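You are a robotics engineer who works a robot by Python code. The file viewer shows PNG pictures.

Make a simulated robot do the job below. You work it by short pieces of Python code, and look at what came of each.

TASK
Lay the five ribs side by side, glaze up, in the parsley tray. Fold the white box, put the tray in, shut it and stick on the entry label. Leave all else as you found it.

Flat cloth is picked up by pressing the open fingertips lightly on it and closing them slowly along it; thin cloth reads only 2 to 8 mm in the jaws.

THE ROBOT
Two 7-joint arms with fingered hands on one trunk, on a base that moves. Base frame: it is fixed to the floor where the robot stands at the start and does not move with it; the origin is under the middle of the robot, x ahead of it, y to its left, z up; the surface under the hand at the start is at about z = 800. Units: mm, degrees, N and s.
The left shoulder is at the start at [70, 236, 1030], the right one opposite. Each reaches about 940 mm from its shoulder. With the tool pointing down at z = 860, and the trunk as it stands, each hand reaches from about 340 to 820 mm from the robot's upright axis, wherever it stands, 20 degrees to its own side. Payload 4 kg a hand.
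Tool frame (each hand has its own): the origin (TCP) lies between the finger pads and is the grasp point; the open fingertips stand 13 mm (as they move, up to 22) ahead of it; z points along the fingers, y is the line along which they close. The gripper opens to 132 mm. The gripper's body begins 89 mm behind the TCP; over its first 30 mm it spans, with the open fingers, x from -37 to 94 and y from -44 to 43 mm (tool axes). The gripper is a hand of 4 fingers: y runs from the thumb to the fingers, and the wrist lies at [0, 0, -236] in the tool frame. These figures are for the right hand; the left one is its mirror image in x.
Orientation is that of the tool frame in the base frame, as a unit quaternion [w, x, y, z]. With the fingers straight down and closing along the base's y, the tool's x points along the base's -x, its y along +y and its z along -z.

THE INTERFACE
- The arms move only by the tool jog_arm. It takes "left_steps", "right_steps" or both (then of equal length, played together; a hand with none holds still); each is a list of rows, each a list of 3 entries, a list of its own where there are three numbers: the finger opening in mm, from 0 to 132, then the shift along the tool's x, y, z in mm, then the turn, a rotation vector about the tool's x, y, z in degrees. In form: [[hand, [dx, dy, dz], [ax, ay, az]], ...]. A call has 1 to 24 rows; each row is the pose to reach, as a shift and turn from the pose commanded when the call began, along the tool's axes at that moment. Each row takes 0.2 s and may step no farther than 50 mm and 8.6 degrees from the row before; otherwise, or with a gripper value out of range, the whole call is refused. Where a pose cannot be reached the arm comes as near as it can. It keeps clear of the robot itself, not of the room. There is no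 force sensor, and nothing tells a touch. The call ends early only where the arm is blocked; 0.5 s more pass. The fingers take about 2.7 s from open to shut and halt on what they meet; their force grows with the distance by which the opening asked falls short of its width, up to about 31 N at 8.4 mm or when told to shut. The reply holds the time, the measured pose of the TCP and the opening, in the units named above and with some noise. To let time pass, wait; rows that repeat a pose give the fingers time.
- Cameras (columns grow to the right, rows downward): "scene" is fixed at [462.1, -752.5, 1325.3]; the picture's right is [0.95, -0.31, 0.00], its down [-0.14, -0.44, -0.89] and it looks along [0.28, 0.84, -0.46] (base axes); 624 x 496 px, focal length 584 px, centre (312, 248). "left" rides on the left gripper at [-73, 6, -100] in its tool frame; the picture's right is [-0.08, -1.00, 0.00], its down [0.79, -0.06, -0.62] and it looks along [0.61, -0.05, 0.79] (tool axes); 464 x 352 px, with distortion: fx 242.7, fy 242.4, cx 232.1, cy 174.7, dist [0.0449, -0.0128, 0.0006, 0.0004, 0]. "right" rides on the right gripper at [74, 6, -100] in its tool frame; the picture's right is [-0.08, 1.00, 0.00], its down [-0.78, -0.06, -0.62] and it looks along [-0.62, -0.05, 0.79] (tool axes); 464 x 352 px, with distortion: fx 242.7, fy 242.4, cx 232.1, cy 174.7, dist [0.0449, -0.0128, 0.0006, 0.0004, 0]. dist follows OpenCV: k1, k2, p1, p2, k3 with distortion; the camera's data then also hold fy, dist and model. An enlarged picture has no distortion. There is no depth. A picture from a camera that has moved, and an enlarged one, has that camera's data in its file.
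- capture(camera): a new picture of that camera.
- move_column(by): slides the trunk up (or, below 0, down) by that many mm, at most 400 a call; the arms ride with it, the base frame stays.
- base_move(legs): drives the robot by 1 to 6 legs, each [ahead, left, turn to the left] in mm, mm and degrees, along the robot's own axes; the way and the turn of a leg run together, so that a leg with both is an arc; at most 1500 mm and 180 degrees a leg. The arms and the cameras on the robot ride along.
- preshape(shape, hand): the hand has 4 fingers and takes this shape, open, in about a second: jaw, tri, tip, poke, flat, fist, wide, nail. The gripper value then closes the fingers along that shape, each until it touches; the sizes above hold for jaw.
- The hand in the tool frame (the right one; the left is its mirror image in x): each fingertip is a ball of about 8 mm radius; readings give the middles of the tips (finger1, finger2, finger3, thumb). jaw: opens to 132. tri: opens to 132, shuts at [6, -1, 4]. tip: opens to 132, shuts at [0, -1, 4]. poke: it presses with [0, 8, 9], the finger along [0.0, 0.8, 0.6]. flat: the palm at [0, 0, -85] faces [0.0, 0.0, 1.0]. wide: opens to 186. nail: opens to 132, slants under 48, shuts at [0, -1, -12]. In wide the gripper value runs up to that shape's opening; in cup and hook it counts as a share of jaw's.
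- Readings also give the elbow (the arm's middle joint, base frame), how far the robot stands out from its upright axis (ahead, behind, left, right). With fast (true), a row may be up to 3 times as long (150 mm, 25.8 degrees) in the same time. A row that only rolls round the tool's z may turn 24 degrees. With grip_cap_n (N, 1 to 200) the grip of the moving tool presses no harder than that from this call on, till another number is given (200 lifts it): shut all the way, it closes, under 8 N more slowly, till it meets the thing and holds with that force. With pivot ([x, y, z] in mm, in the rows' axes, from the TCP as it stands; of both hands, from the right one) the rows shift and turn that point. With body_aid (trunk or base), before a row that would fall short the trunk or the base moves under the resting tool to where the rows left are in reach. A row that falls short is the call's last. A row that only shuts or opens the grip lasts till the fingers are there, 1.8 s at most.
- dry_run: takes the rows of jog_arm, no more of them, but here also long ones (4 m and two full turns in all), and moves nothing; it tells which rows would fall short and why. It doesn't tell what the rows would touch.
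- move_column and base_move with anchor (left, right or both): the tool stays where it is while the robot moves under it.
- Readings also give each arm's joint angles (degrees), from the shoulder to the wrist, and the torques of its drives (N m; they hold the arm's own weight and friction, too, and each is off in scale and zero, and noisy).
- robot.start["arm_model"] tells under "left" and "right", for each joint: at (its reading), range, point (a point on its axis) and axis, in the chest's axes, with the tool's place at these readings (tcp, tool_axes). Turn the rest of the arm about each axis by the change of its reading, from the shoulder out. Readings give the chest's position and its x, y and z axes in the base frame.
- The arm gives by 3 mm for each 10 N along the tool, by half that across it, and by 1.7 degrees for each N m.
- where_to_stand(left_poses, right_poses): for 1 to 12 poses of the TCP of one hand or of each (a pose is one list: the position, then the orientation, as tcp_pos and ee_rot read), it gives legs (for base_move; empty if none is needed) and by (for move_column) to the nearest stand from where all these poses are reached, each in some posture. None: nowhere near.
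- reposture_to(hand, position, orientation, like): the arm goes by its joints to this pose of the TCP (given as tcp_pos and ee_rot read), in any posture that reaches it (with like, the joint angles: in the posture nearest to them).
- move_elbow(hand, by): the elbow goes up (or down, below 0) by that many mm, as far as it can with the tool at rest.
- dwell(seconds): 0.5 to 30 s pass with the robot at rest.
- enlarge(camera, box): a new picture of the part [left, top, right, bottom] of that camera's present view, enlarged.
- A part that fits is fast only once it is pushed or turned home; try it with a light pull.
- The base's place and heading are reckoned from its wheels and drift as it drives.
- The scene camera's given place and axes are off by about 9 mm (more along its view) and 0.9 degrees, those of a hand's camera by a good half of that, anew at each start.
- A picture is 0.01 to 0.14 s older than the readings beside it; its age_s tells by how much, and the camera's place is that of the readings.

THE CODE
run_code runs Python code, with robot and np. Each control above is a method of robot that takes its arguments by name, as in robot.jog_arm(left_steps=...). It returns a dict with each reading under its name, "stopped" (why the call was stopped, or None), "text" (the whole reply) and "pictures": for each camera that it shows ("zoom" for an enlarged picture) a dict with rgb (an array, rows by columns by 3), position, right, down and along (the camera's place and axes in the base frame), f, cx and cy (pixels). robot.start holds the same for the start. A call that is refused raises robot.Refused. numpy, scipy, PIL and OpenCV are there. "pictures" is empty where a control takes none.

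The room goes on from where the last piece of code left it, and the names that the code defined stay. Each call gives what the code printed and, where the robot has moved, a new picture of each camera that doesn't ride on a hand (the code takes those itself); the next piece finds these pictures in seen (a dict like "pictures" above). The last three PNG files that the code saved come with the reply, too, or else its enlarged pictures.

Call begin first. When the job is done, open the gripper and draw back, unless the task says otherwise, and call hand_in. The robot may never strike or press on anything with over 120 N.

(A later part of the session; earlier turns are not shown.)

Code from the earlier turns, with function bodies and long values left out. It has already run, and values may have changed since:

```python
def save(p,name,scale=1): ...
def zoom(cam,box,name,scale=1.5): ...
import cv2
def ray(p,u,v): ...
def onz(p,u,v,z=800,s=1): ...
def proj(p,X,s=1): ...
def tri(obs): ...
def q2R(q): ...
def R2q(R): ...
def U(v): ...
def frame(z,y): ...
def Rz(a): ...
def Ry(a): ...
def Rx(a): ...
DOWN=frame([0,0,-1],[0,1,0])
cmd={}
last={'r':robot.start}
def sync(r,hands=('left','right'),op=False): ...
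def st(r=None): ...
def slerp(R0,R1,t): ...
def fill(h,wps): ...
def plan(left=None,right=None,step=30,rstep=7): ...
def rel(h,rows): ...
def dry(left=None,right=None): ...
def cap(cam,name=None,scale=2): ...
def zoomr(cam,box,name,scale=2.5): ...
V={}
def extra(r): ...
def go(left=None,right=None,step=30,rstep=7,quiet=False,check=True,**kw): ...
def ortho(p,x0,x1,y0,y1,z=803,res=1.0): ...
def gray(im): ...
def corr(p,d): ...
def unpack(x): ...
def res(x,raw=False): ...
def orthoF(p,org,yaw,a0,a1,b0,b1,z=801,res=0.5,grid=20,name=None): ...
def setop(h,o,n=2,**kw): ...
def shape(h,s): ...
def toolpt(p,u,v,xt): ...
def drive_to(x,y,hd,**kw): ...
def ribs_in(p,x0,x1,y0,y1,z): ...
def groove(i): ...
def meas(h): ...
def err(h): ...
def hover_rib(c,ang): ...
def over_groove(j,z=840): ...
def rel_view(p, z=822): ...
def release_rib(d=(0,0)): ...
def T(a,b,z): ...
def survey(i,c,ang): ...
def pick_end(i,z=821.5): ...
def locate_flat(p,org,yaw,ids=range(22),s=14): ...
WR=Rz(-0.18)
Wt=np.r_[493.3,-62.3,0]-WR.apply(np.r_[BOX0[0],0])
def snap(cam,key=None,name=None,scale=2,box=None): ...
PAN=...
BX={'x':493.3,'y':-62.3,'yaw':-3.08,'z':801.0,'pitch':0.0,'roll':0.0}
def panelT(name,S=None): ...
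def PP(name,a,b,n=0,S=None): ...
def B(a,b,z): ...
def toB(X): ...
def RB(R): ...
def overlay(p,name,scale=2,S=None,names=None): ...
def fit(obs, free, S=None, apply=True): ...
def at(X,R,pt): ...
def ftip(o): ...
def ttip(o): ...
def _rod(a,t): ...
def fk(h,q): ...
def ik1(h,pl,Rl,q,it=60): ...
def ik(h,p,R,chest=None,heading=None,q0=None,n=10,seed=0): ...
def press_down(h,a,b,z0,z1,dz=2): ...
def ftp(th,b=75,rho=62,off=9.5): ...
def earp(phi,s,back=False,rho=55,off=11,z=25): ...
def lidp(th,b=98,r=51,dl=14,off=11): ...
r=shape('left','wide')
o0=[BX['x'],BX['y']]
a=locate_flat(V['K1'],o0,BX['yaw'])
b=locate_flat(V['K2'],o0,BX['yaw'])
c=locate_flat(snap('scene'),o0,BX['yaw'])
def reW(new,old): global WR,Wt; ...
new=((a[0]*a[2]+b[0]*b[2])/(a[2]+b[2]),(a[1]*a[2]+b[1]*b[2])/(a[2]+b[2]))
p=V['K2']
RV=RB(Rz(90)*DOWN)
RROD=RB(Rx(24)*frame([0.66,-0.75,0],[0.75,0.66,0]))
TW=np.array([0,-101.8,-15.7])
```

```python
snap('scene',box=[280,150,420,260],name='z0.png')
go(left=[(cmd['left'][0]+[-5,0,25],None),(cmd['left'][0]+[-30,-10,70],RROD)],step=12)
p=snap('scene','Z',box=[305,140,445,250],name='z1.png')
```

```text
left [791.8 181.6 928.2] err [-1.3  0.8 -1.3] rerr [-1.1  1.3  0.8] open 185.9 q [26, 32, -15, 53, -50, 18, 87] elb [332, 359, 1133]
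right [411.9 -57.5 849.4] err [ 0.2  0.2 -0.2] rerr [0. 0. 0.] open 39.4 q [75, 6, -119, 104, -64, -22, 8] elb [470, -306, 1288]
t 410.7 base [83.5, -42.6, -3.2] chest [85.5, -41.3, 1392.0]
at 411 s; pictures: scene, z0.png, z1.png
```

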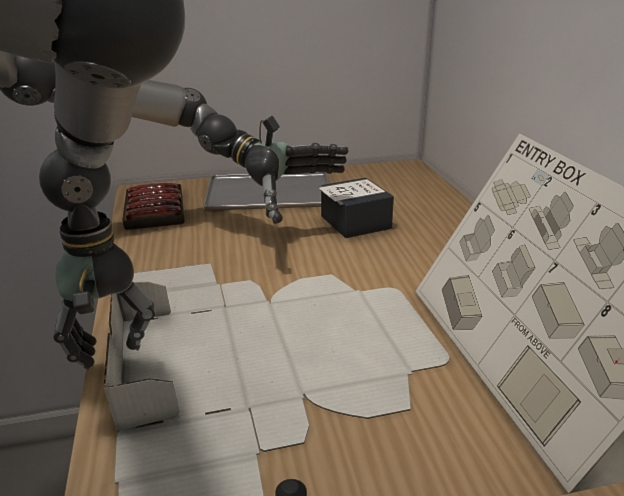

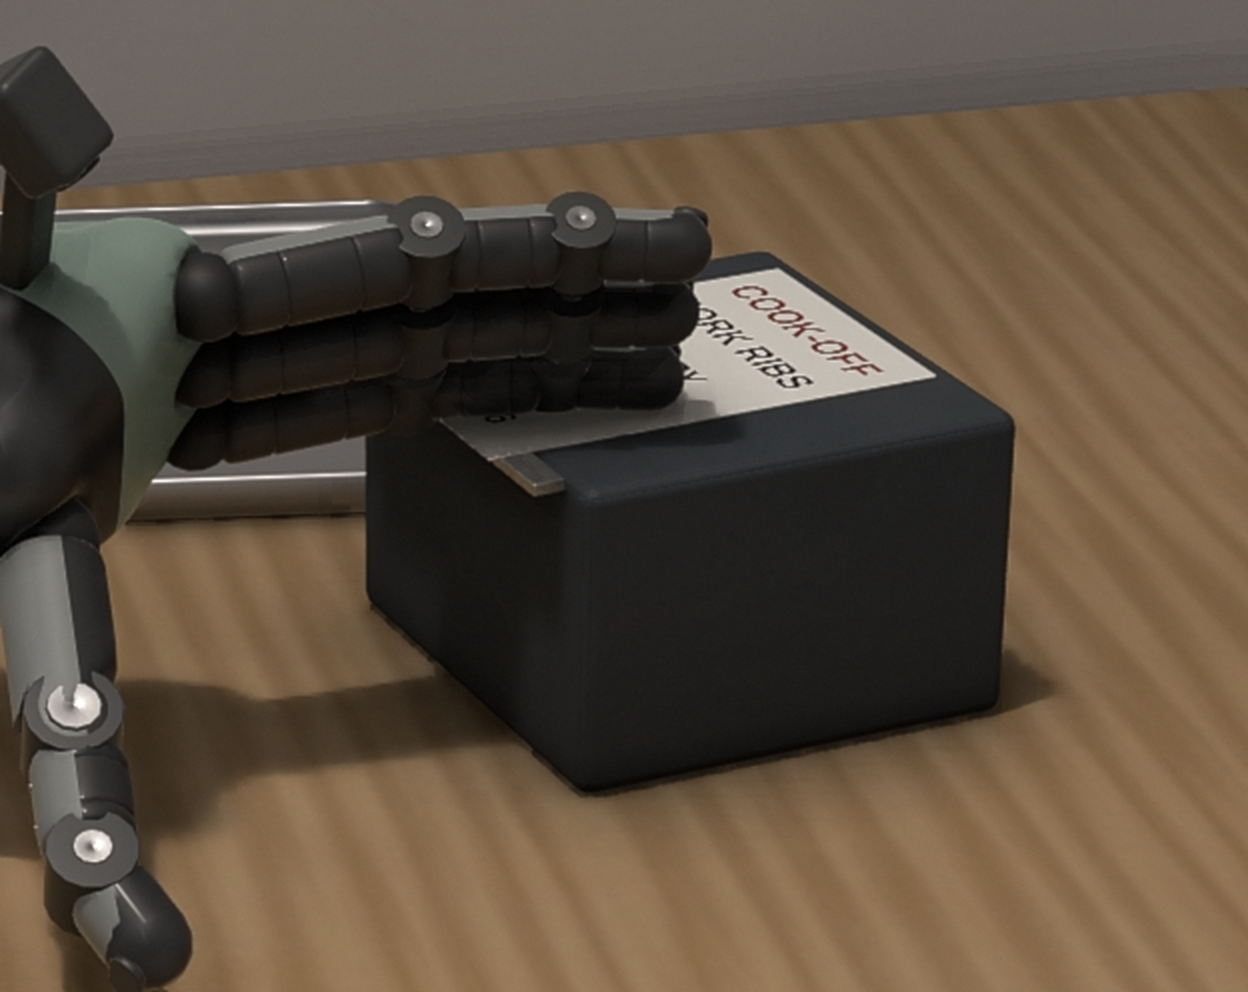

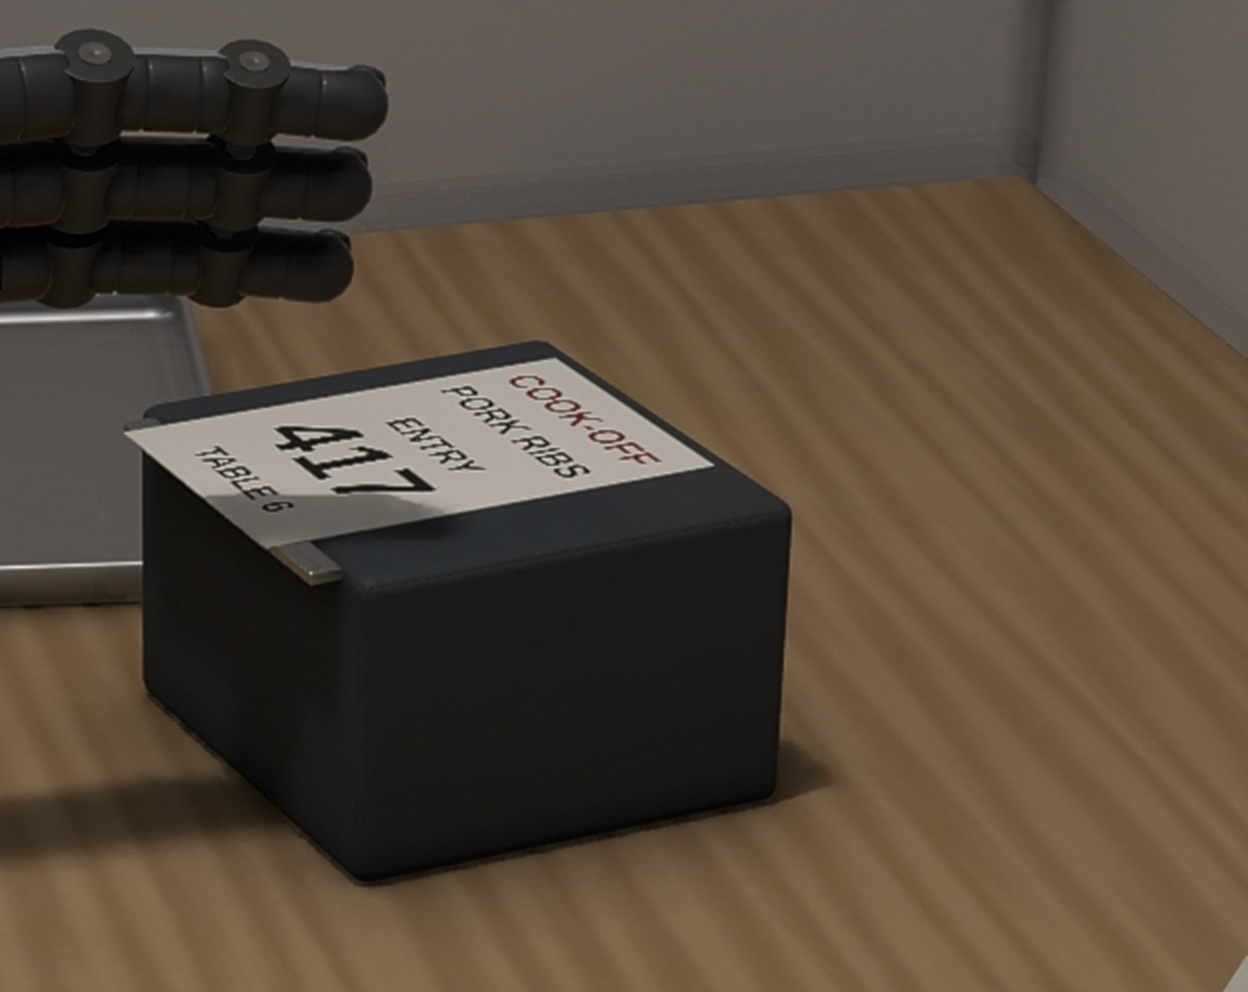

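```python
FT={0:[(37,-38),(22,-7),(7,5),(-42,-38),(-20,-11),(-9,4)],25:[(47,-40),(36,-8),(20,4.5),(-50,-39),(-31,-12),(-22,3.5)],60:[(56,-44),(51,-10),(38,4.5),(-58,-44),(-45,-13),(-40,4)],120:[(61,-47),(69,-14),(68,5),(-61,-46),(-68,-14),(-69,4)],132:[(63,-48),(74,-16),(74,5),(-62,-46),(-73,-16),(-76,4)],150:[(64,-50),(79,-19),(83,0),(-60,-46),(-80,-19),(-85,-2)],186:[(66,-52),(88,-28),(102,-12),(-67,-52),(-88,-30),(-102,-15)]}
_fo=sorted(FT);_fa=np.array([FT[k] for k in _fo],float)
def fj(o): return np.array([[np.interp(o,_fo,_fa[:,i,j]) for j in (0,1)] for i in range(6)])
def spheres(h,o,shp=None):
    shp=shp or last['r'][h+'_shape']; sx=1 if h=='right' else -1; J=fj(o); out=[];nm=[]
    def chain(x,pts,name):
        pts=np.array(pts,float)
        for i,(n_,r) in enumerate(((5,10.5),(3,10),(2,9.5))):
            for t in np.arange(n_)/n_: q=pts[i]+(pts[i+1]-pts[i])*t; out.append([x,q[0],q[1],r]); nm.append(name+str(i))
        out.append([x,pts[3][0],pts[3][1],8.3]); nm.append(name+'T')
    for x in (23,0,-23):
        f=J[:3]
        if shp in('tip','nail') and x!=0: f=fj(186)[:3]
        if shp=='poke': f=[(56,-44),(29,-22),(9,-30)]
        if shp=='flat': f=[(28,-37),(20,-4),(10,14)] if x else [(32,-37),(32,-4),(30,15)]
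        chain(x,[(31,-88),*f],'f')
    t={'poke':[(-27,-37),(-11,-6),(3,4)],'flat':[(-7,-41),(10,-13),(20,2)]}.get(shp,J[3:])
    chain(0,[(-34,-85),*t],'t')
    for c,n_ in (([0,0,-111,47],'body'),([0,0,-150,40],'body'),([0,0,-190,40],'wrist'),([0,0,-236,56],'wrist'),([-55*sx,0,-115,19],'body'),([82*sx,6,-103,19],'cam'),([56*sx,6,-105,11],'cam')): out.append(c); nm.append(n_)
    return np.array(out),nm
o_,d_=ray(V['S0'],519,134); btop=o_+d_*(-8-o_[1])/d_[1]; print('board top',btop)
OBST={'disp':([907,298,837],[68,62,38],5),'tray':([509,510,816],[63,96,17],-6),'pan':([775,520,805],[142,92,7],-15),'table2':([750,-850,830],[430,400,22],-5.5),'grater':([520,-555,960],[75,75,130],-5),'wallL':([700,887,1000],[900,200,900],-5.7),'wallB':([1375,0,1000],[200,900,900],-5.7),'table':([790,110,785],[408,545,14],-5.7)}
def sdbox(X,c,hf,R):
    q=np.abs(R.inv().apply(X-np.array(c)))-hf; return np.linalg.norm(np.maximum(q,0),axis=1)+np.minimum(q.max(1),0)
_bb=np.array([884,-205,800.]); _up=np.array([btop[0]-898,-15,btop[2]-800]); _bl=np.linalg.norm(_up)
def static_clear(X,r):
    X0=WR.inv().apply(X-Wt); o={k:sdbox(X0,c,np.array(hf),Rz(y))-r for k,(c,hf,y) in OBST.items()}
    o['board']=sdbox(X0,_bb+_up/2,np.array([3,216,_bl/2]),frame(_up,[29,425,0]))-r
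    return o
def world_sph(h,p,R,o,shp=None):
    s,nm=spheres(h,o,shp); return R.apply(s[:,:3])+p,s[:,3],nm
def pdist(X,k,S=None):
    R,t=panelT(k,S); Q=R.inv().apply(X-t); poly=np.array(PAN[k][3],np.float32)
    d=np.array([-cv2.pointPolygonTest(poly,(float(q[0]),float(q[1])),True) for q in Q]); return np.hypot(np.maximum(d,0),Q[:,2]+1.4)-1.4
def clear(h,p,R,o,S=None,shp=None,lim=15,box=True):
    X,r,nm=world_sph(h,np.array(p,float),R,o,shp); D=static_clear(X,r)
    if box: D.update({k:pdist(X,k,S)-r for k in PAN})
    return {k:(round(float(d.min())),nm[int(d.argmin())]) for k,d in D.items() if d.min()<lim}
def hands_gap(a,b):
    X,r,n1=world_sph('left',*a);Y,s,n2=world_sph('right',*b); D=np.linalg.norm(X[:,None]-Y[None],axis=2)-r[:,None]-s[None]; i=np.unravel_index(D.argmin(),D.shape); return round(float(D.min())),n1[i[0]],n2[i[1]]
_go=go
def go(left=None,right=None,step=30,rstep=7,allow=(),gap=8,**kw):
    rows=plan(left,right,step,rstep); n=len(next(iter(rows.values()))); bad={}
    for i in range(n):
        P_={h:(rows[h][i] if h in rows else cmd[h]) for h in ('left','right')}
        for h in rows:
            for k,(d,nm) in clear(h,*P_[h],box=False,lim=6).items():
                if k in allow or (k=='table' and nm[0] in 'ft' and d>-12): continue
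                if d<bad.get((h,k),(99,))[0]: bad[(h,k)]=(d,nm,i)
        g=hands_gap(P_['left'],P_['right'])
        if g[0]<gap and g[0]<bad.get('hands',(99,))[0]: bad['hands']=g+(i,)
    if bad: print('NOT MOVED, clearance:',bad); raise RuntimeError('clearance')
    return _go(left=left,right=right,step=step,rstep=rstep,**kw)
print(clear('left',at(B(200,215,20),RROD,TW),RROD,186))
for a_,b_,z_ in ((110,215,20),(130,200,20),(160,160,20),(200,100,20),(200,100,45)): print(a_,b_,clear('left',at(B(a_,b_,z_),RROD,TW),RROD,186,box=False,lim=40))
```

```text
board top [1051.33    -8.    1059.836]
{'disp': (-30, 'fT'), 'table': (10, 'body')}
110 215 {'tray': (36, 'wrist'), 'table': (10, 'body')}
130 200 {'disp': (36, 'fT'), 'table': (10, 'body')}
160 160 {'disp': (18, 'fT'), 'table': (10, 'body')}
200 100 {'table': (10, 'body')}
200 100 {'table': (35, 'body')}
at 411 s; pictures: none, as the robot has not moved
```

```python
go(left=[(at(B(130,215,90),RROD,TW),RROD),(at(B(130,215,22),RROD,TW),RROD)],step=20)
r=setop('right',0,3,grip_cap_n=15); print(r['right_opening'],r['right_fingertips'])
go(right=[(B(-85,0,90),RV),(B(-80,0,130),RV)],step=10)
snap('scene',box=[20,140,460,496],name='z1.png'); snap('right',None,'r.png');
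```

```text
left [726.3 187.5 846.7] err [-3.8 -1.2  1.1] rerr [-1.1  1.1  0.8] open 185.9 q [19, 31, -16, 48, -47, 26, 79] elb [296, 350, 1112]
right [410.9 -57.2 850.1] err [-0.8  0.5  0.5] rerr [0. 0. 0.] open 39.4 q [75, 6, -119, 104, -64, -22, 7] elb [470, -306, 1288]
t 412.8 base [83.5, -42.6, -3.2] chest [85.8, -41.5, 1392.0]
0.3 [[22.5, 4.4, 4.8], [0.1, 5.1, 5.0], [-22.5, 3.9, 5.7], [0.2, -10.9, 3.5]]
left [726.2 188.  846.6] err [-3.9 -0.7  1. ] rerr [-1.   1.3  0.7] open 185.9 q [18, 31, -17, 48, -47, 26, 79] elb [296, 350, 1112]
right [416.2 -57.1 930.8] err [-0.5  0.  -0.2] rerr [-0.1 -0.1  0.1] open 0.0 q [83, 7, -112, 114, -72, -16, 16] elb [480, -316, 1339]
t 418.1 base [83.5, -42.6, -3.2] chest [85.5, -41.4, 1391.9]
at 418 s; pictures: scene, z1.png, r.png
```

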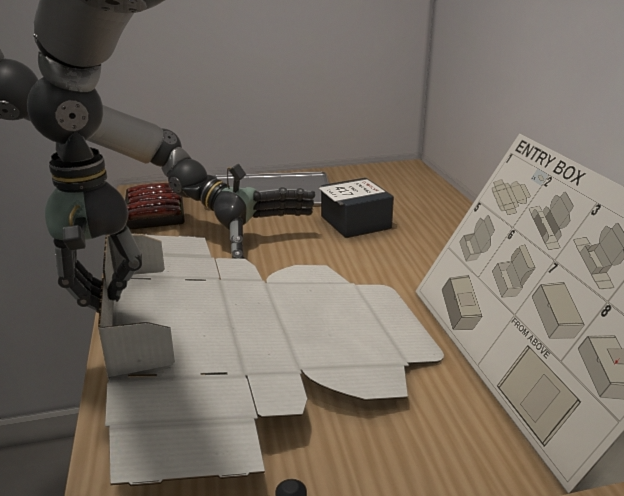

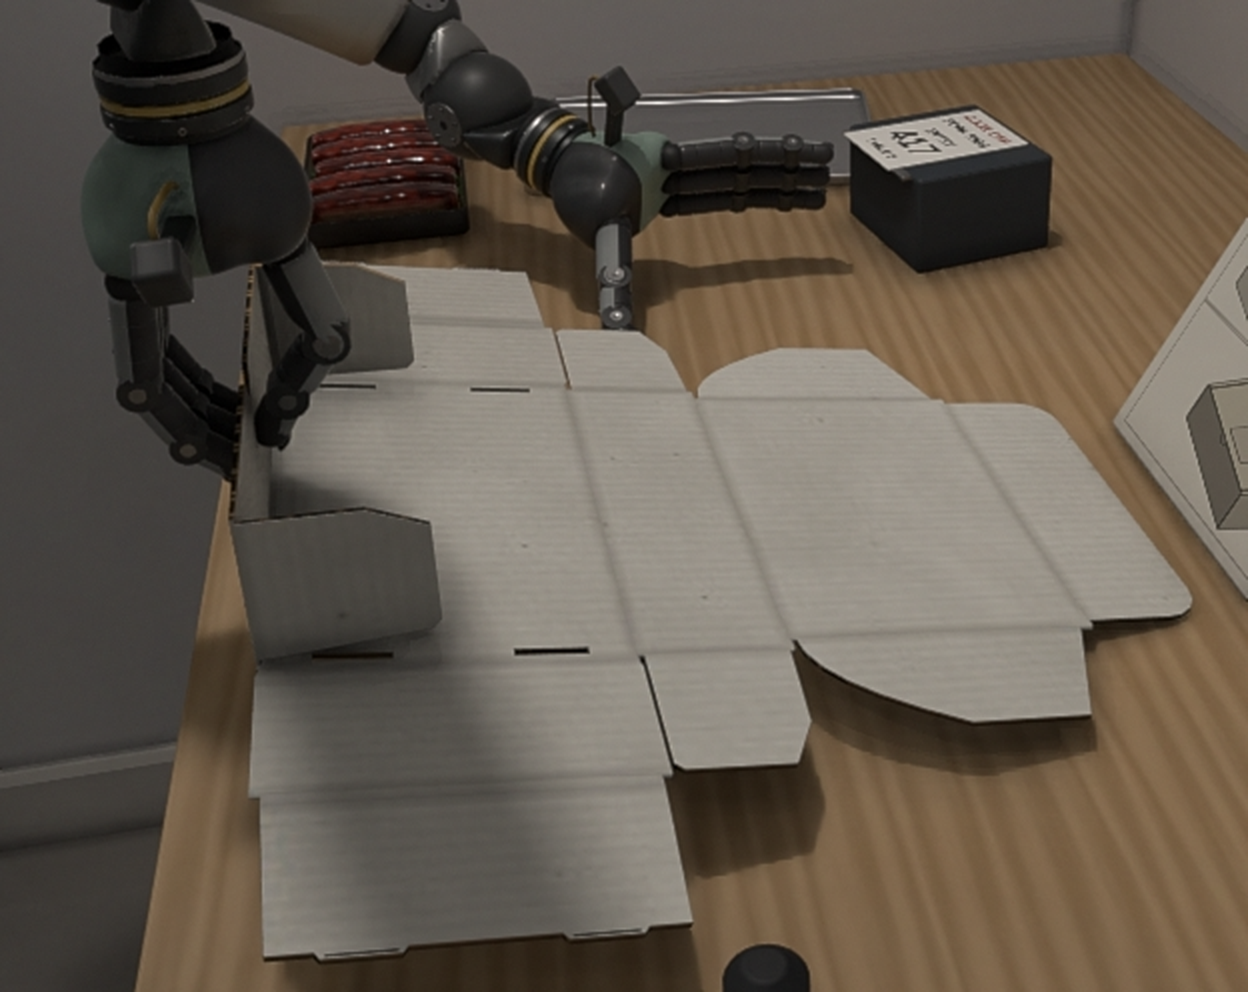

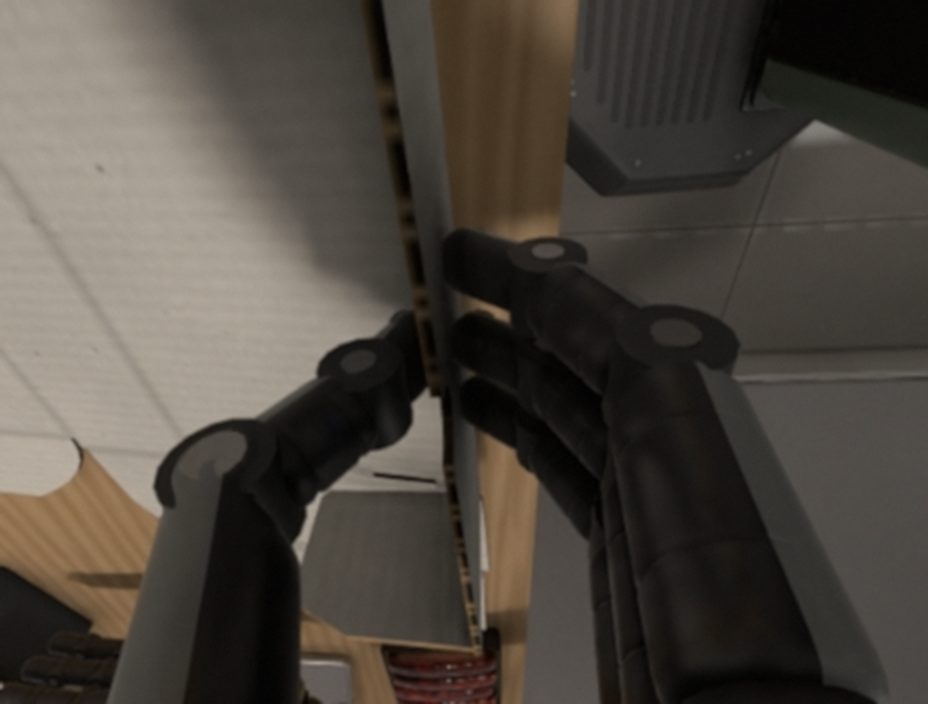

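```python
sync(last['r'],['left']); cmd['left'][2]=186
FLAT=dict(BX)
def B(a,b,z): return Rz(FLAT['yaw']).apply([a,b,0])+np.array([FLAT['x'],FLAT['y'],801+z])
def toB(X): return Rz(-FLAT['yaw']).apply(np.array(X)-np.array([FLAT['x'],FLAT['y'],801]))
def RB(R): return Rz(FLAT['yaw'])*R
go(right=[(B(-62,0,200),RB(Ry(8)*Rz(90)*DOWN))],step=10)
BX['pitch']=19.5; BX['z']=801+126; 
p=snap('scene','Z',box=[20,100,460,496]); overlay(p,'o1.png'); snap('left',None,'l.png');
```

```text
left [726.6 187.6 847.1] err [ 0.4 -0.4  0.5] rerr [0. 0. 0.] open 185.9 q [18, 31, -16, 48, -48, 26, 79] elb [297, 353, 1114]
right [ 433.9  -56.8 1000.5] err [-0.8  1.5 -0.5] rerr [ 0.1  0.3 -0. ] open 0.0 q [96, 9, -111, 113, -68, 5, 13] elb [482, -327, 1414]
t 420.3 base [83.5, -42.6, -3.2] chest [85.4, -41.2, 1391.6]
at 420 s; pictures: scene, o1.png, l.png
```

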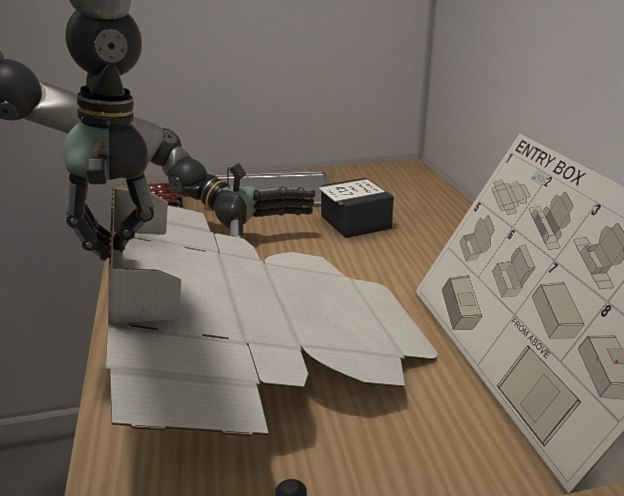

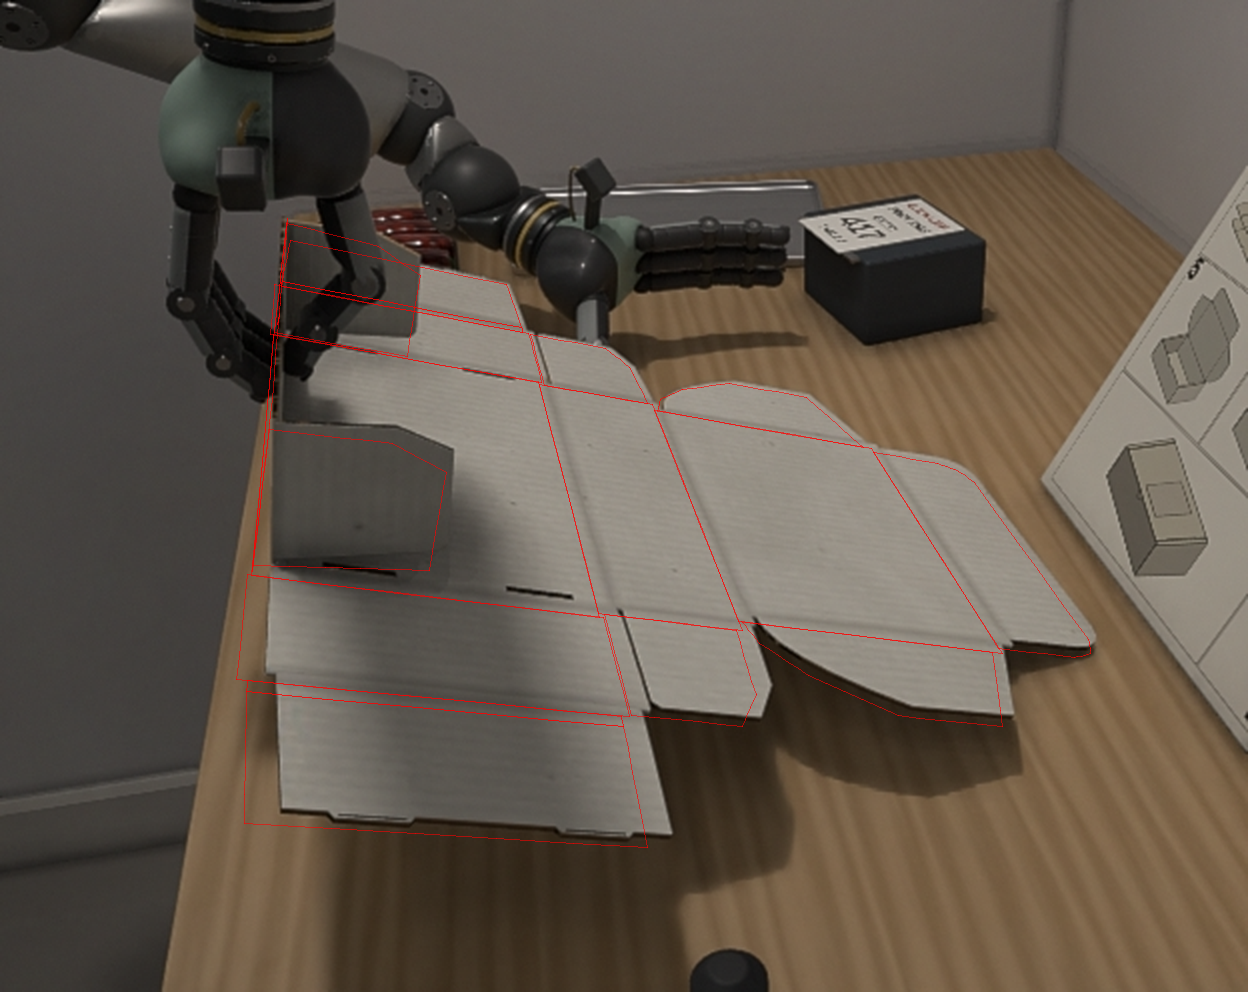

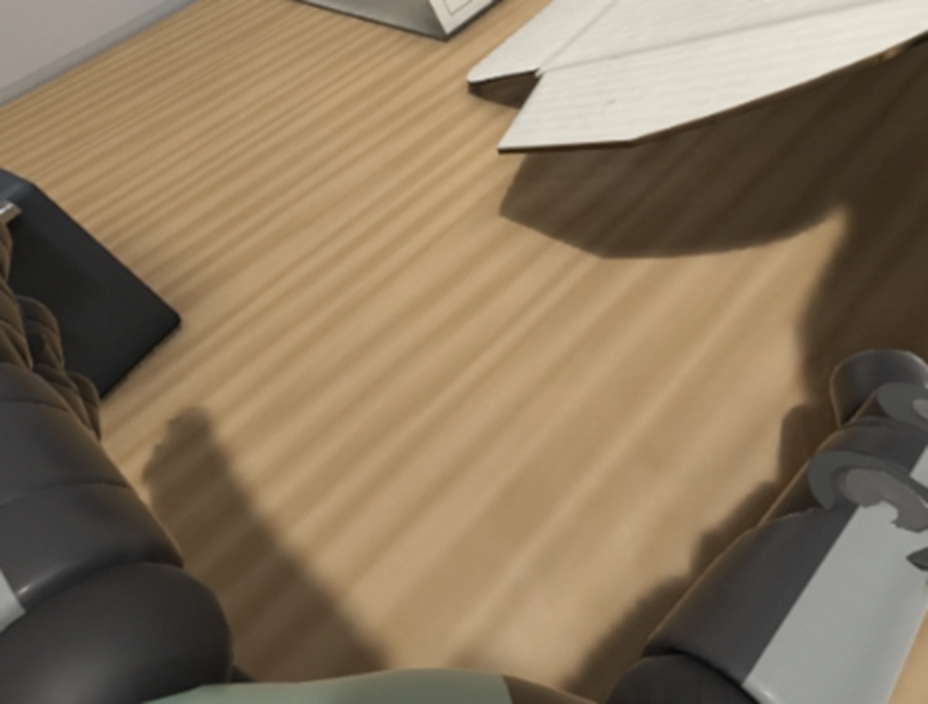

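```python
p=V['Z']
fit([(p,2,'innerR',-74,-276,282,808),(p,2,'innerR',74,-276,671,832),(p,2,'bearR',134,-196,762,715),(p,2,'flapR',278,-177,1013,715),(p,2,'flapL',278,177,808,395),(p,2,'innerL',74,276,509,283),(p,2,'bearL',134,196,607,348),(p,2,'base',58,-117.5,572,596),(p,2,'lid',307,113,878,446)],['x','y','z','yaw','pitch','roll','back','lid'])
for a_,b_,z_ in ((130,215,22),(160,170,22),(185,135,22),(200,100,22),(200,100,35)): print(a_,b_,clear('left',at(B(a_,b_,z_),RROD,TW),RROD,186,lim=25))
print(toB(PP('lid',204,100)),toB(PP('base',-79,0)))
```

```text
{'x': 504.1, 'y': -58.1, 'z': 926.2, 'yaw': -2.9, 'pitch': 20.1, 'roll': -0.2, 'back': 0.0, 'lid': 0.6} res [-0.8 -0.2  1.4  0.3 -0.9  0.2  0.1 -0.1  0.1  0.   0.5  0.6  1.3 -0.3  0.3  0.  -1.9 -0.6]
130 215 {'table': (12, 'body')}
160 170 {'disp': (12, 'fT'), 'table': (12, 'body')}
185 135 {'table': (12, 'body'), 'innerL': (24, 'wrist'), 'flapL': (4, 't1')}
200 100 {'table': (12, 'body'), 'lid': (7, 't1'), 'innerL': (12, 'wrist'), 'flapL': (-11, 't0')}
200 100 {'lid': (-3, 't1'), 'innerL': (16, 'wrist'), 'flapL': (-11, 't1')}
[197.447 107.426  55.268] [-66.914   3.615 152.349]
at 420 s; pictures: none, as the robot has not moved
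```

```python
go(left=[(at(B(a_,b_,z_),RROD,TW),RROD) for a_,b_,z_ in ((145,170,22),(180,135,22),(195,102,24),(197,100,42))],step=10)
go(right=[(B(-72,0,130),RV),(B(-84,0,70),RB(Ry(-8)*Rz(90)*DOWN))],step=10)
snap('scene','Z',box=[20,100,460,496],name='z1.png'); snap('left',None,'l.png');
```

```text
left [790.1  68.9 866.2] err [ 0.6 -0.7  0.6] rerr [-0.3  0.   0.3] open 185.9 q [26, 20, -19, 46, -42, 16, 79] elb [344, 288, 1111]
right [ 434.2  -56.9 1000.7] err [-0.5  1.4 -0.3] rerr [ 0.2  0.4 -0. ] open 0.0 q [96, 9, -111, 113, -68, 5, 13] elb [482, -327, 1414]
t 424.0 base [83.5, -42.6, -3.2] chest [86.5, -40.8, 1392.1]
left [790.3  68.8 866.4] err [ 0.8 -0.8  0.8] rerr [-0.3 -0.   0.2] open 184.9 q [26, 20, -19, 46, -42, 16, 79] elb [344, 288, 1111]
right [412.  -56.4 871.7] err [-0.7  0.4  0.7] rerr [-0.1 -0.  -0.2] open 0.0 q [81, 0, -124, 111, -63, -27, 20] elb [481, -274, 1323]
t 427.5 base [83.5, -42.6, -3.2] chest [86.4, -40.5, 1392.2]
at 427 s; pictures: scene, z1.png, l.png
```

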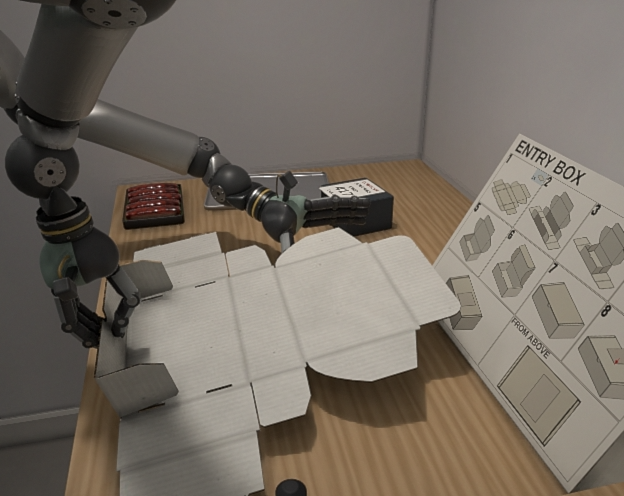

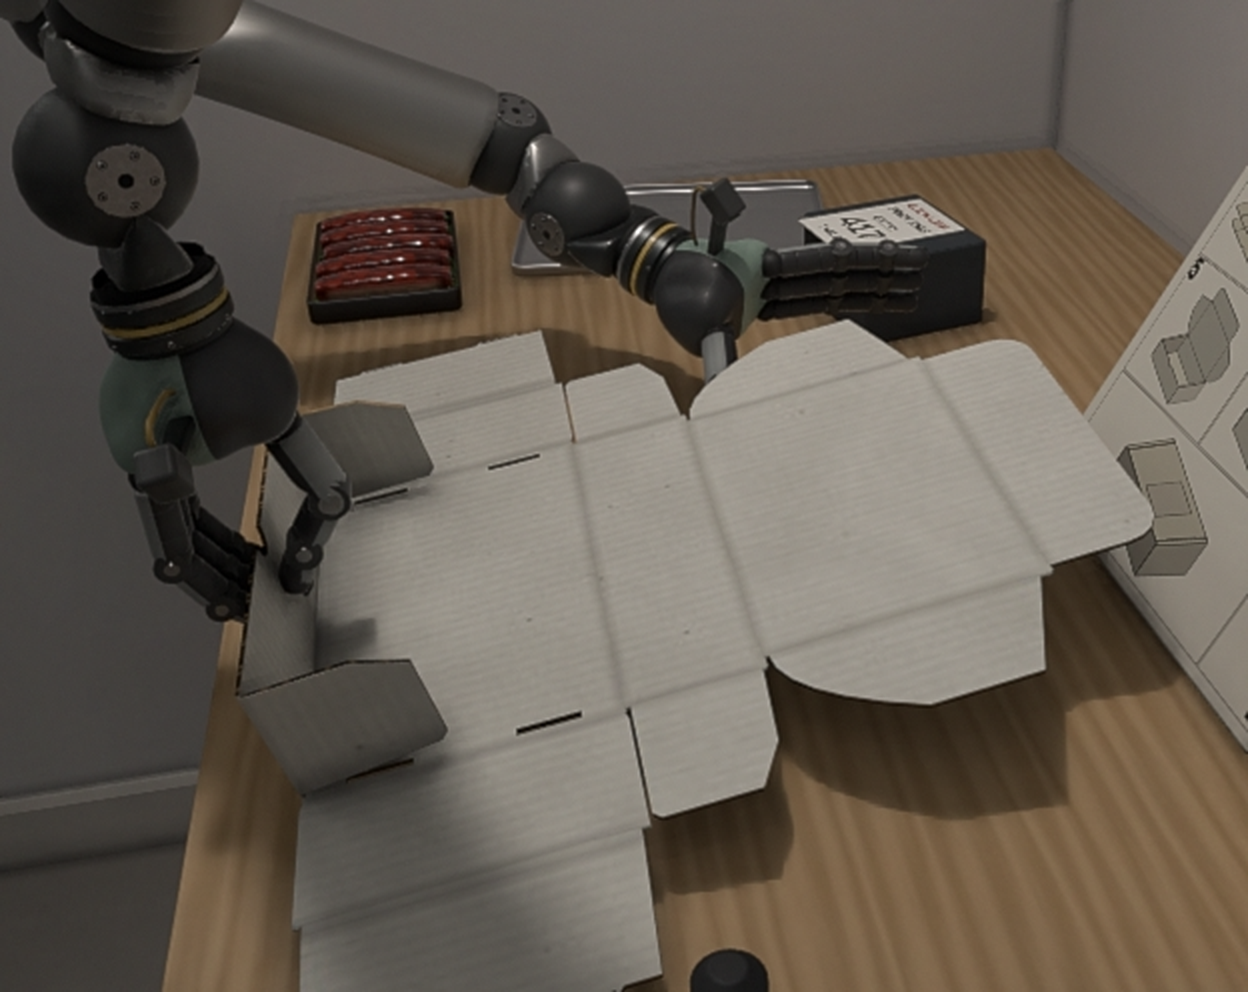

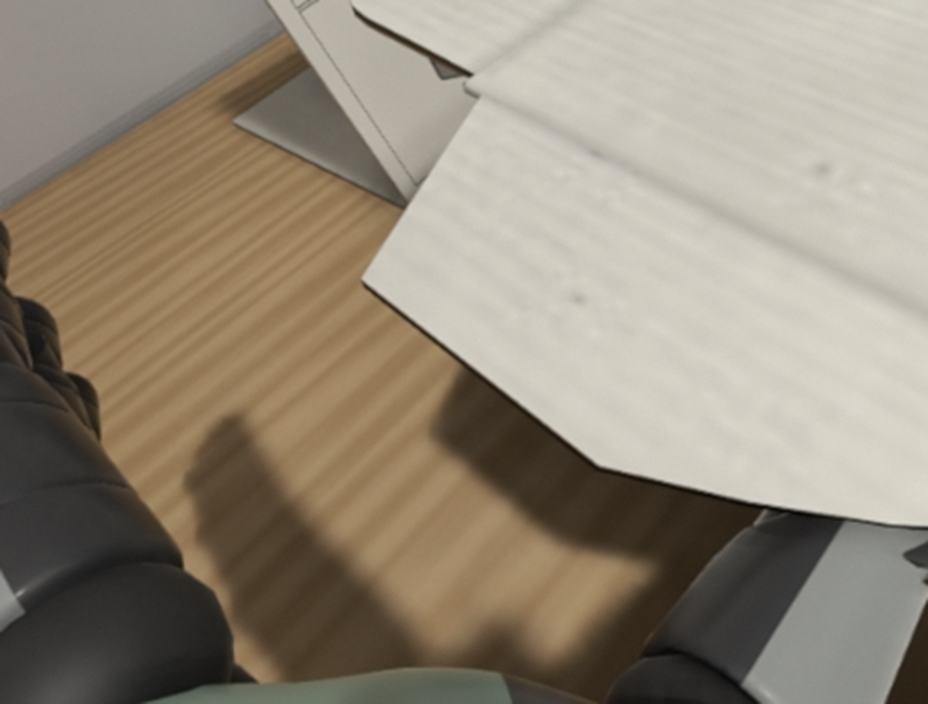

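```python
go(right=[(B(-88,0,48),RB(Ry(-10)*Rz(90)*DOWN))],step=6,quiet=True)
setop('right',45,3)
go(right=[(B(-96,0,105),None),(B(-40,-40,140),RV,90)],step=15,quiet=True)
BX.update(x=FLAT['x']+2,y=FLAT['y']+2,z=801+21,pitch=-15,roll=0)
p=snap('scene','Z',box=[20,140,460,496]); overlay(p,'o1.png'); overlay(snap('right','ZR'),'r.png')
```

```text
at 433 s; pictures: scene, o1.png, r.png
```

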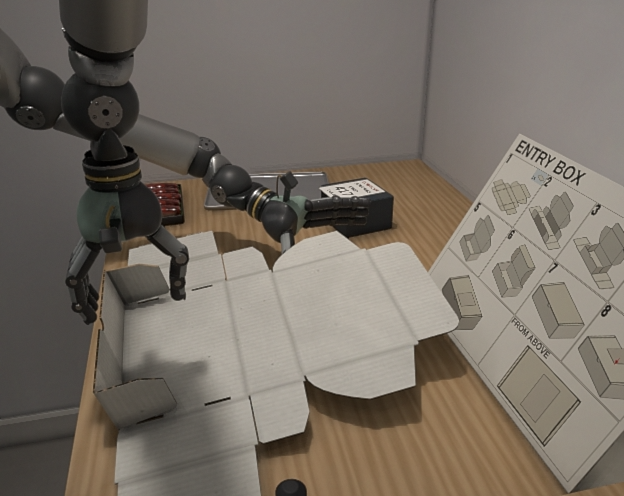

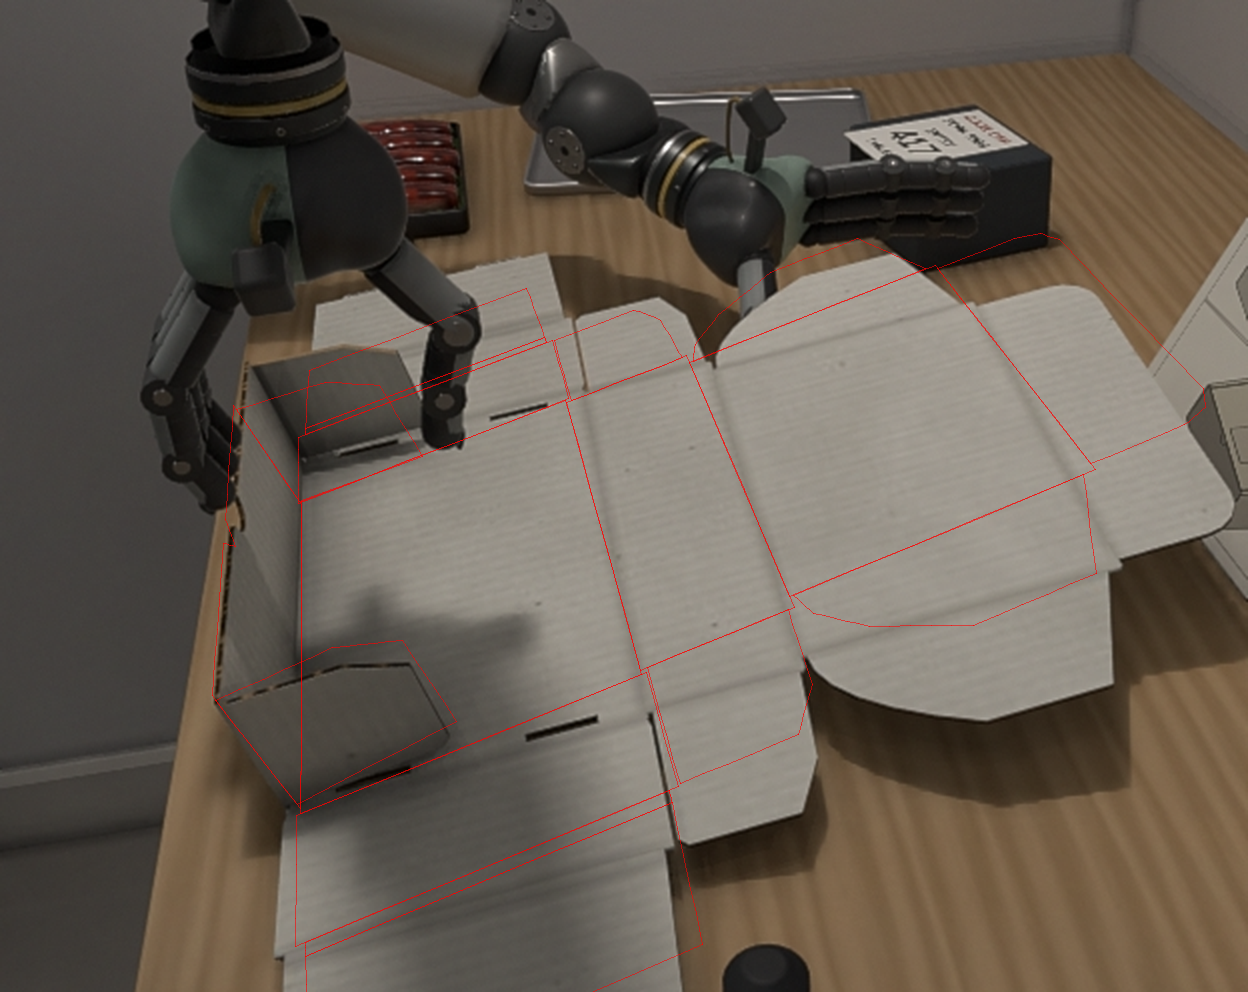

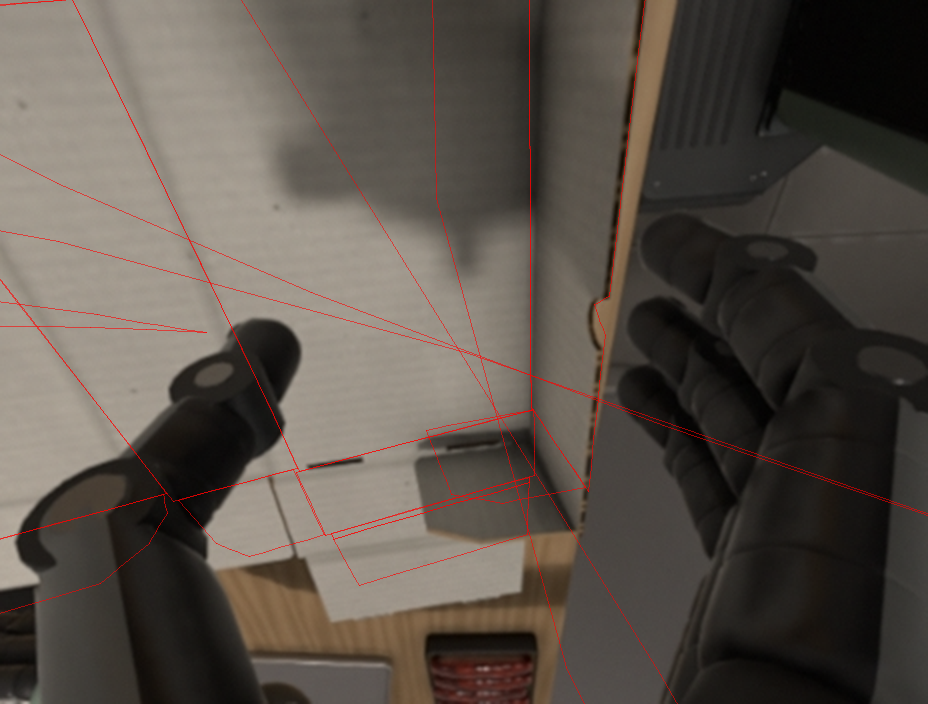

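```python
p=V['Z'];q=V['ZR']
fit([(p,2,'sideR',-81,-197,275,955),(p,2,'sideR',81,-197,673,848),(p,2,'bearR',134,-196,803,812),(p,2,'flapR',278,-177,1113,683),(p,2,'flapL',278,177,885,256),(p,2,'innerL',74,276,547,254),(p,2,'innerL',-74,276,315,305),(p,2,'bearL',134,196,659,298),(p,2,'base',58,-117.5,598,718),(p,2,'base',58,117.5,547,406),(p,2,'lid',307,113,974,303),(p,2,'lid',307,-113,1121,567),(p,2,'front',-153,-121,217,701),(p,2,'front',-153,121,248,364),(q,2,'innerL',74,276,332,622),(q,2,'base',58,117.5,307,466)],['x','y','z','yaw','pitch','roll','back','lid','front','sideR','sideL','flapL'])
print(toB(PP('base',-79,0)),toB(PP('base',0,20)),toB(PP('base',-79,124)),toB(PP('base',-79,-124)))
c=toB(PP('base',-12,20))
go(right=[(B(c[0],c[1],120),RV,56),(B(c[0],c[1],55),RV)],step=15,quiet=True)
go(right=[(B(c[0],c[1],7),RV)],step=5)
BX.update(z=801.5,pitch=0,roll=0,sideR=0,sideL=0,back=25,lid=10,flapL=20)
p=snap('scene','Z',box=[20,140,460,496]); overlay(p,'o1.png'); overlay(snap('right','ZR'),'r.png')
```

```text
{'x': 500.2, 'y': -67.3, 'z': 829.1, 'yaw': -6.0, 'pitch': -8.3, 'roll': 6.5, 'back': 0.3, 'lid': 0.5, 'front': 84.9, 'sideR': 2.8, 'sideL': 0.6, 'flapL': 1.8} res [ 0.5  1.3  1.2 -1.8 -0.7  0.  -0.4  0.4  3.6 -0.5 -0.3 -1.3  0.2  0.3 -1.   0.3 -0.   0.6 -0.2  0.1 -1.9  0.1 -1.  -0.3 -0.  -0.2 -0.5 -1.5 -1.
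 -1.1  0.3 -1.7]
[-74.138  -1.647  16.696] [ 4.436 15.116 30.34 ] [-71.268 121.539  30.586] [ -77.008 -124.833    2.806]
left [789.8  68.3 865.8] err [ 0.3 -1.3  0.2] rerr [-0.1 -0.6 -0. ] open 185.6 q [27, 20, -21, 45, -41, 18, 78] elb [347, 287, 1111]
right [490.2 -45.7 817.5] err [0.1 0.6 9.5] rerr [ 0.  0. -0.] open 56.9 q [77, 0, -124, 86, -55, -11, -3] elb [470, -275, 1293]
t 438.3 base [83.5, -42.7, -3.2] chest [84.8, -42.0, 1392.7]
at 438 s; pictures: scene, o1.png, r.png
```

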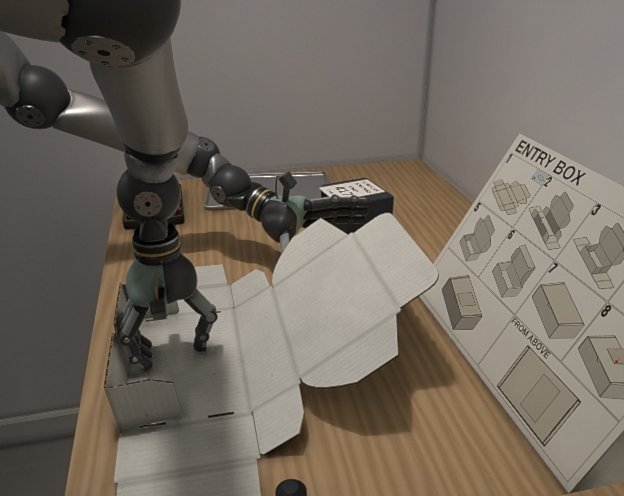

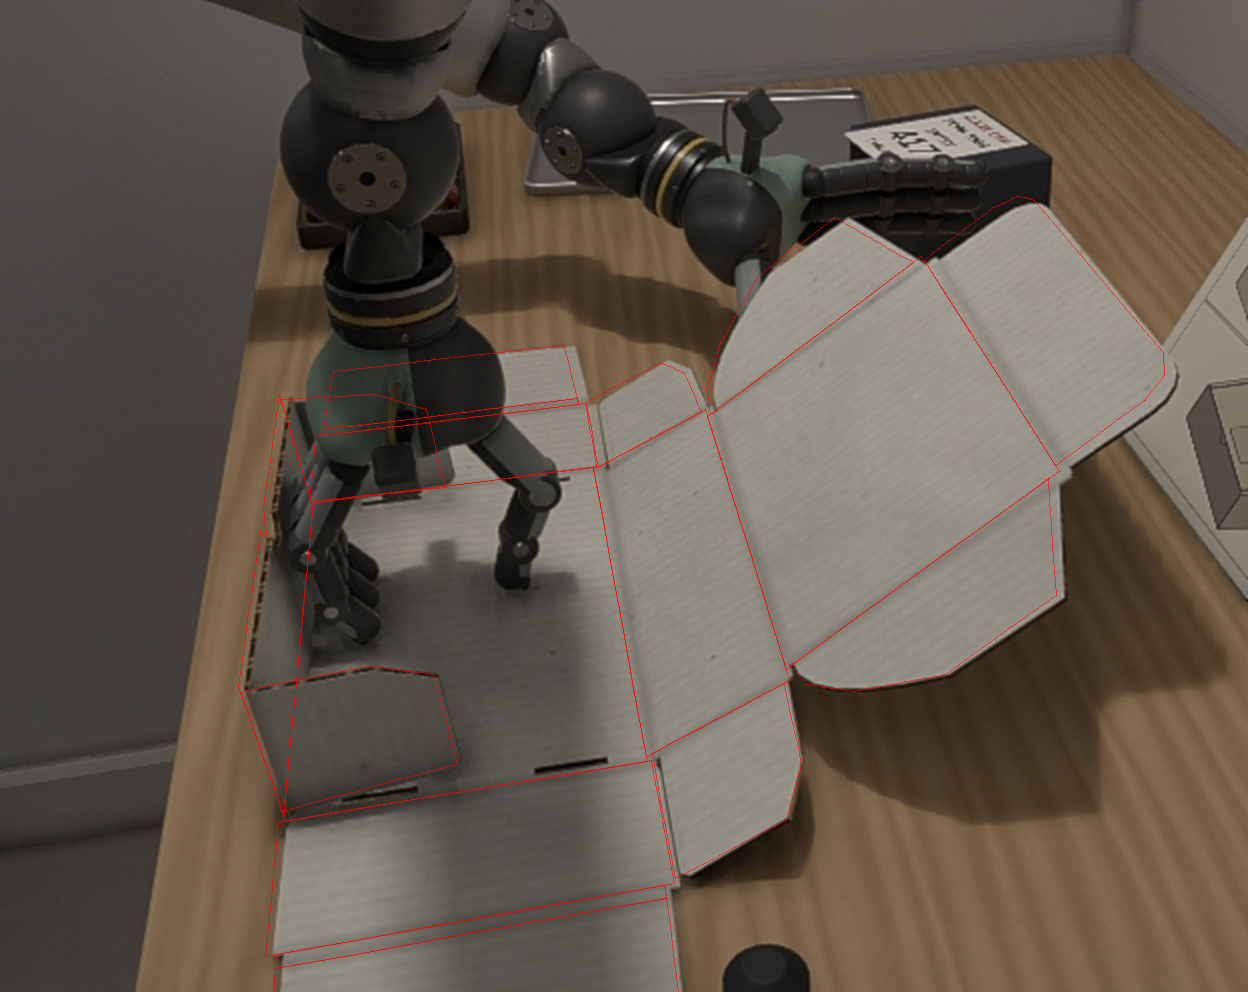

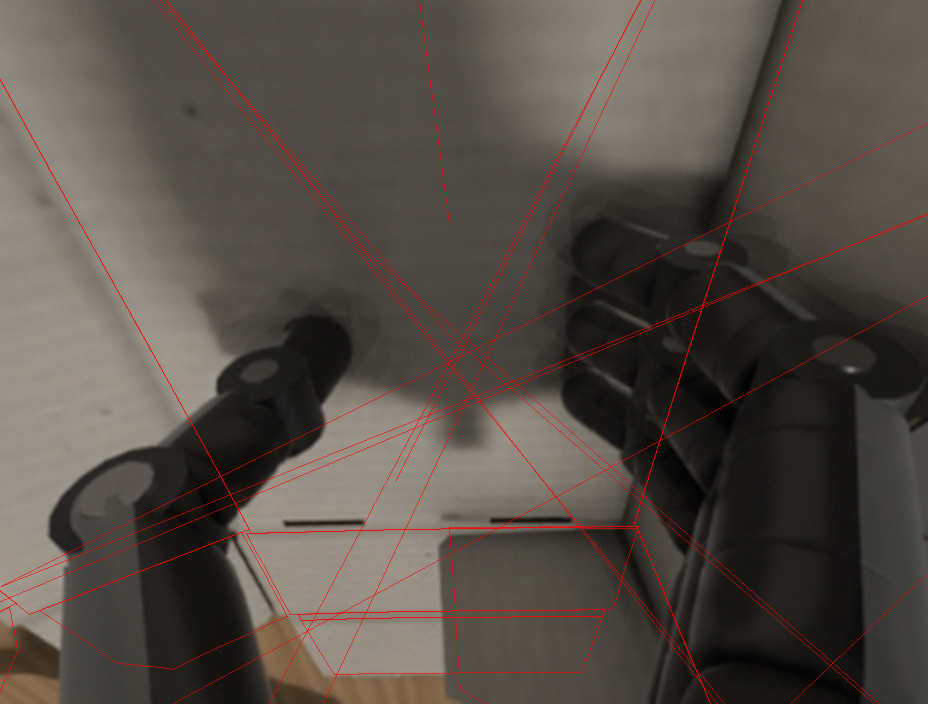

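```python
p=V['Z']
fit([(p,2,'sideR',-81,-197,273,955),(p,2,'sideR',81,-197,680,887),(p,2,'bearR',134,-196,790,819),(p,2,'flapR',278,-177,1064,597),(p,2,'flapL',278,177,847,218),(p,2,'innerL',74,276,576,347),(p,2,'bearL',134,196,669,360),(p,2,'base',58,-117.5,607,761),(p,2,'lid',307,113,938,258),(p,2,'lid',307,-113,1071,474),(p,2,'front',-153,-121,246,690),(p,2,'front',-153,121,290,399)],['x','y','yaw','back','lid','front','flapL'])
def setflat():
    global RV
    FLAT.update(x=BX['x'],y=BX['y'],yaw=BX['yaw']); RV=RB(Rz(90)*DOWN)
setflat()
RROD=RB(Rx(24)*frame([0.66,-0.75,0],[0.75,0.66,0]))
print(toB(meas('left')[0]+meas('left')[1].apply(TW)),toB(meas('right')[0]), toB(lidp(25)))
go(left=[(at(lidp(t,b=100,r=52,dl=11),RROD,TW),RROD) for t in range(24,76,6)],step=12)
BX.update(back=76,lid=12)
p=snap('scene','Z',box=[20,60,460,496]); overlay(p,'o1.png'); overlay(snap('left','ZL'),'l.png')
```

```text
{'x': 504.8, 'y': -69.7, 'yaw': -6.7, 'back': 29.0, 'lid': 4.3, 'front': 84.3, 'flapL': 19.8} res [-0.3  1.1  0.7  0.2 -0.2  0.3  1.   0.5  0.8 -0.6 -0.  -0.6 -0.1 -0.1  0.2  0.5 -1.7 -0.4  0.1  0.1 -0.5 -1.4 -0.2 -2.2]
[183.125 115.235  41.36 ] [-17.3    22.133  16.5  ] [192.624  98.     54.82 ]
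left [726.6  53.7 946.4] err [-0.3 -2.2  2.2] rerr [-0.2 -0.2  0.1] open 185.7 q [11, 24, -12, 80, -45, 3, 90] elb [260, 322, 1087]
right [490.2 -45.6 817.8] err [0.1 0.7 9.8] rerr [0.  0.5 0.2] open 54.7 q [77, 0, -124, 85, -55, -10, -4] elb [474, -273, 1296]
t 442.6 base [83.5, -42.6, -3.2] chest [84.5, -42.0, 1392.5]
at 443 s; pictures: scene, o1.png, l.png
```

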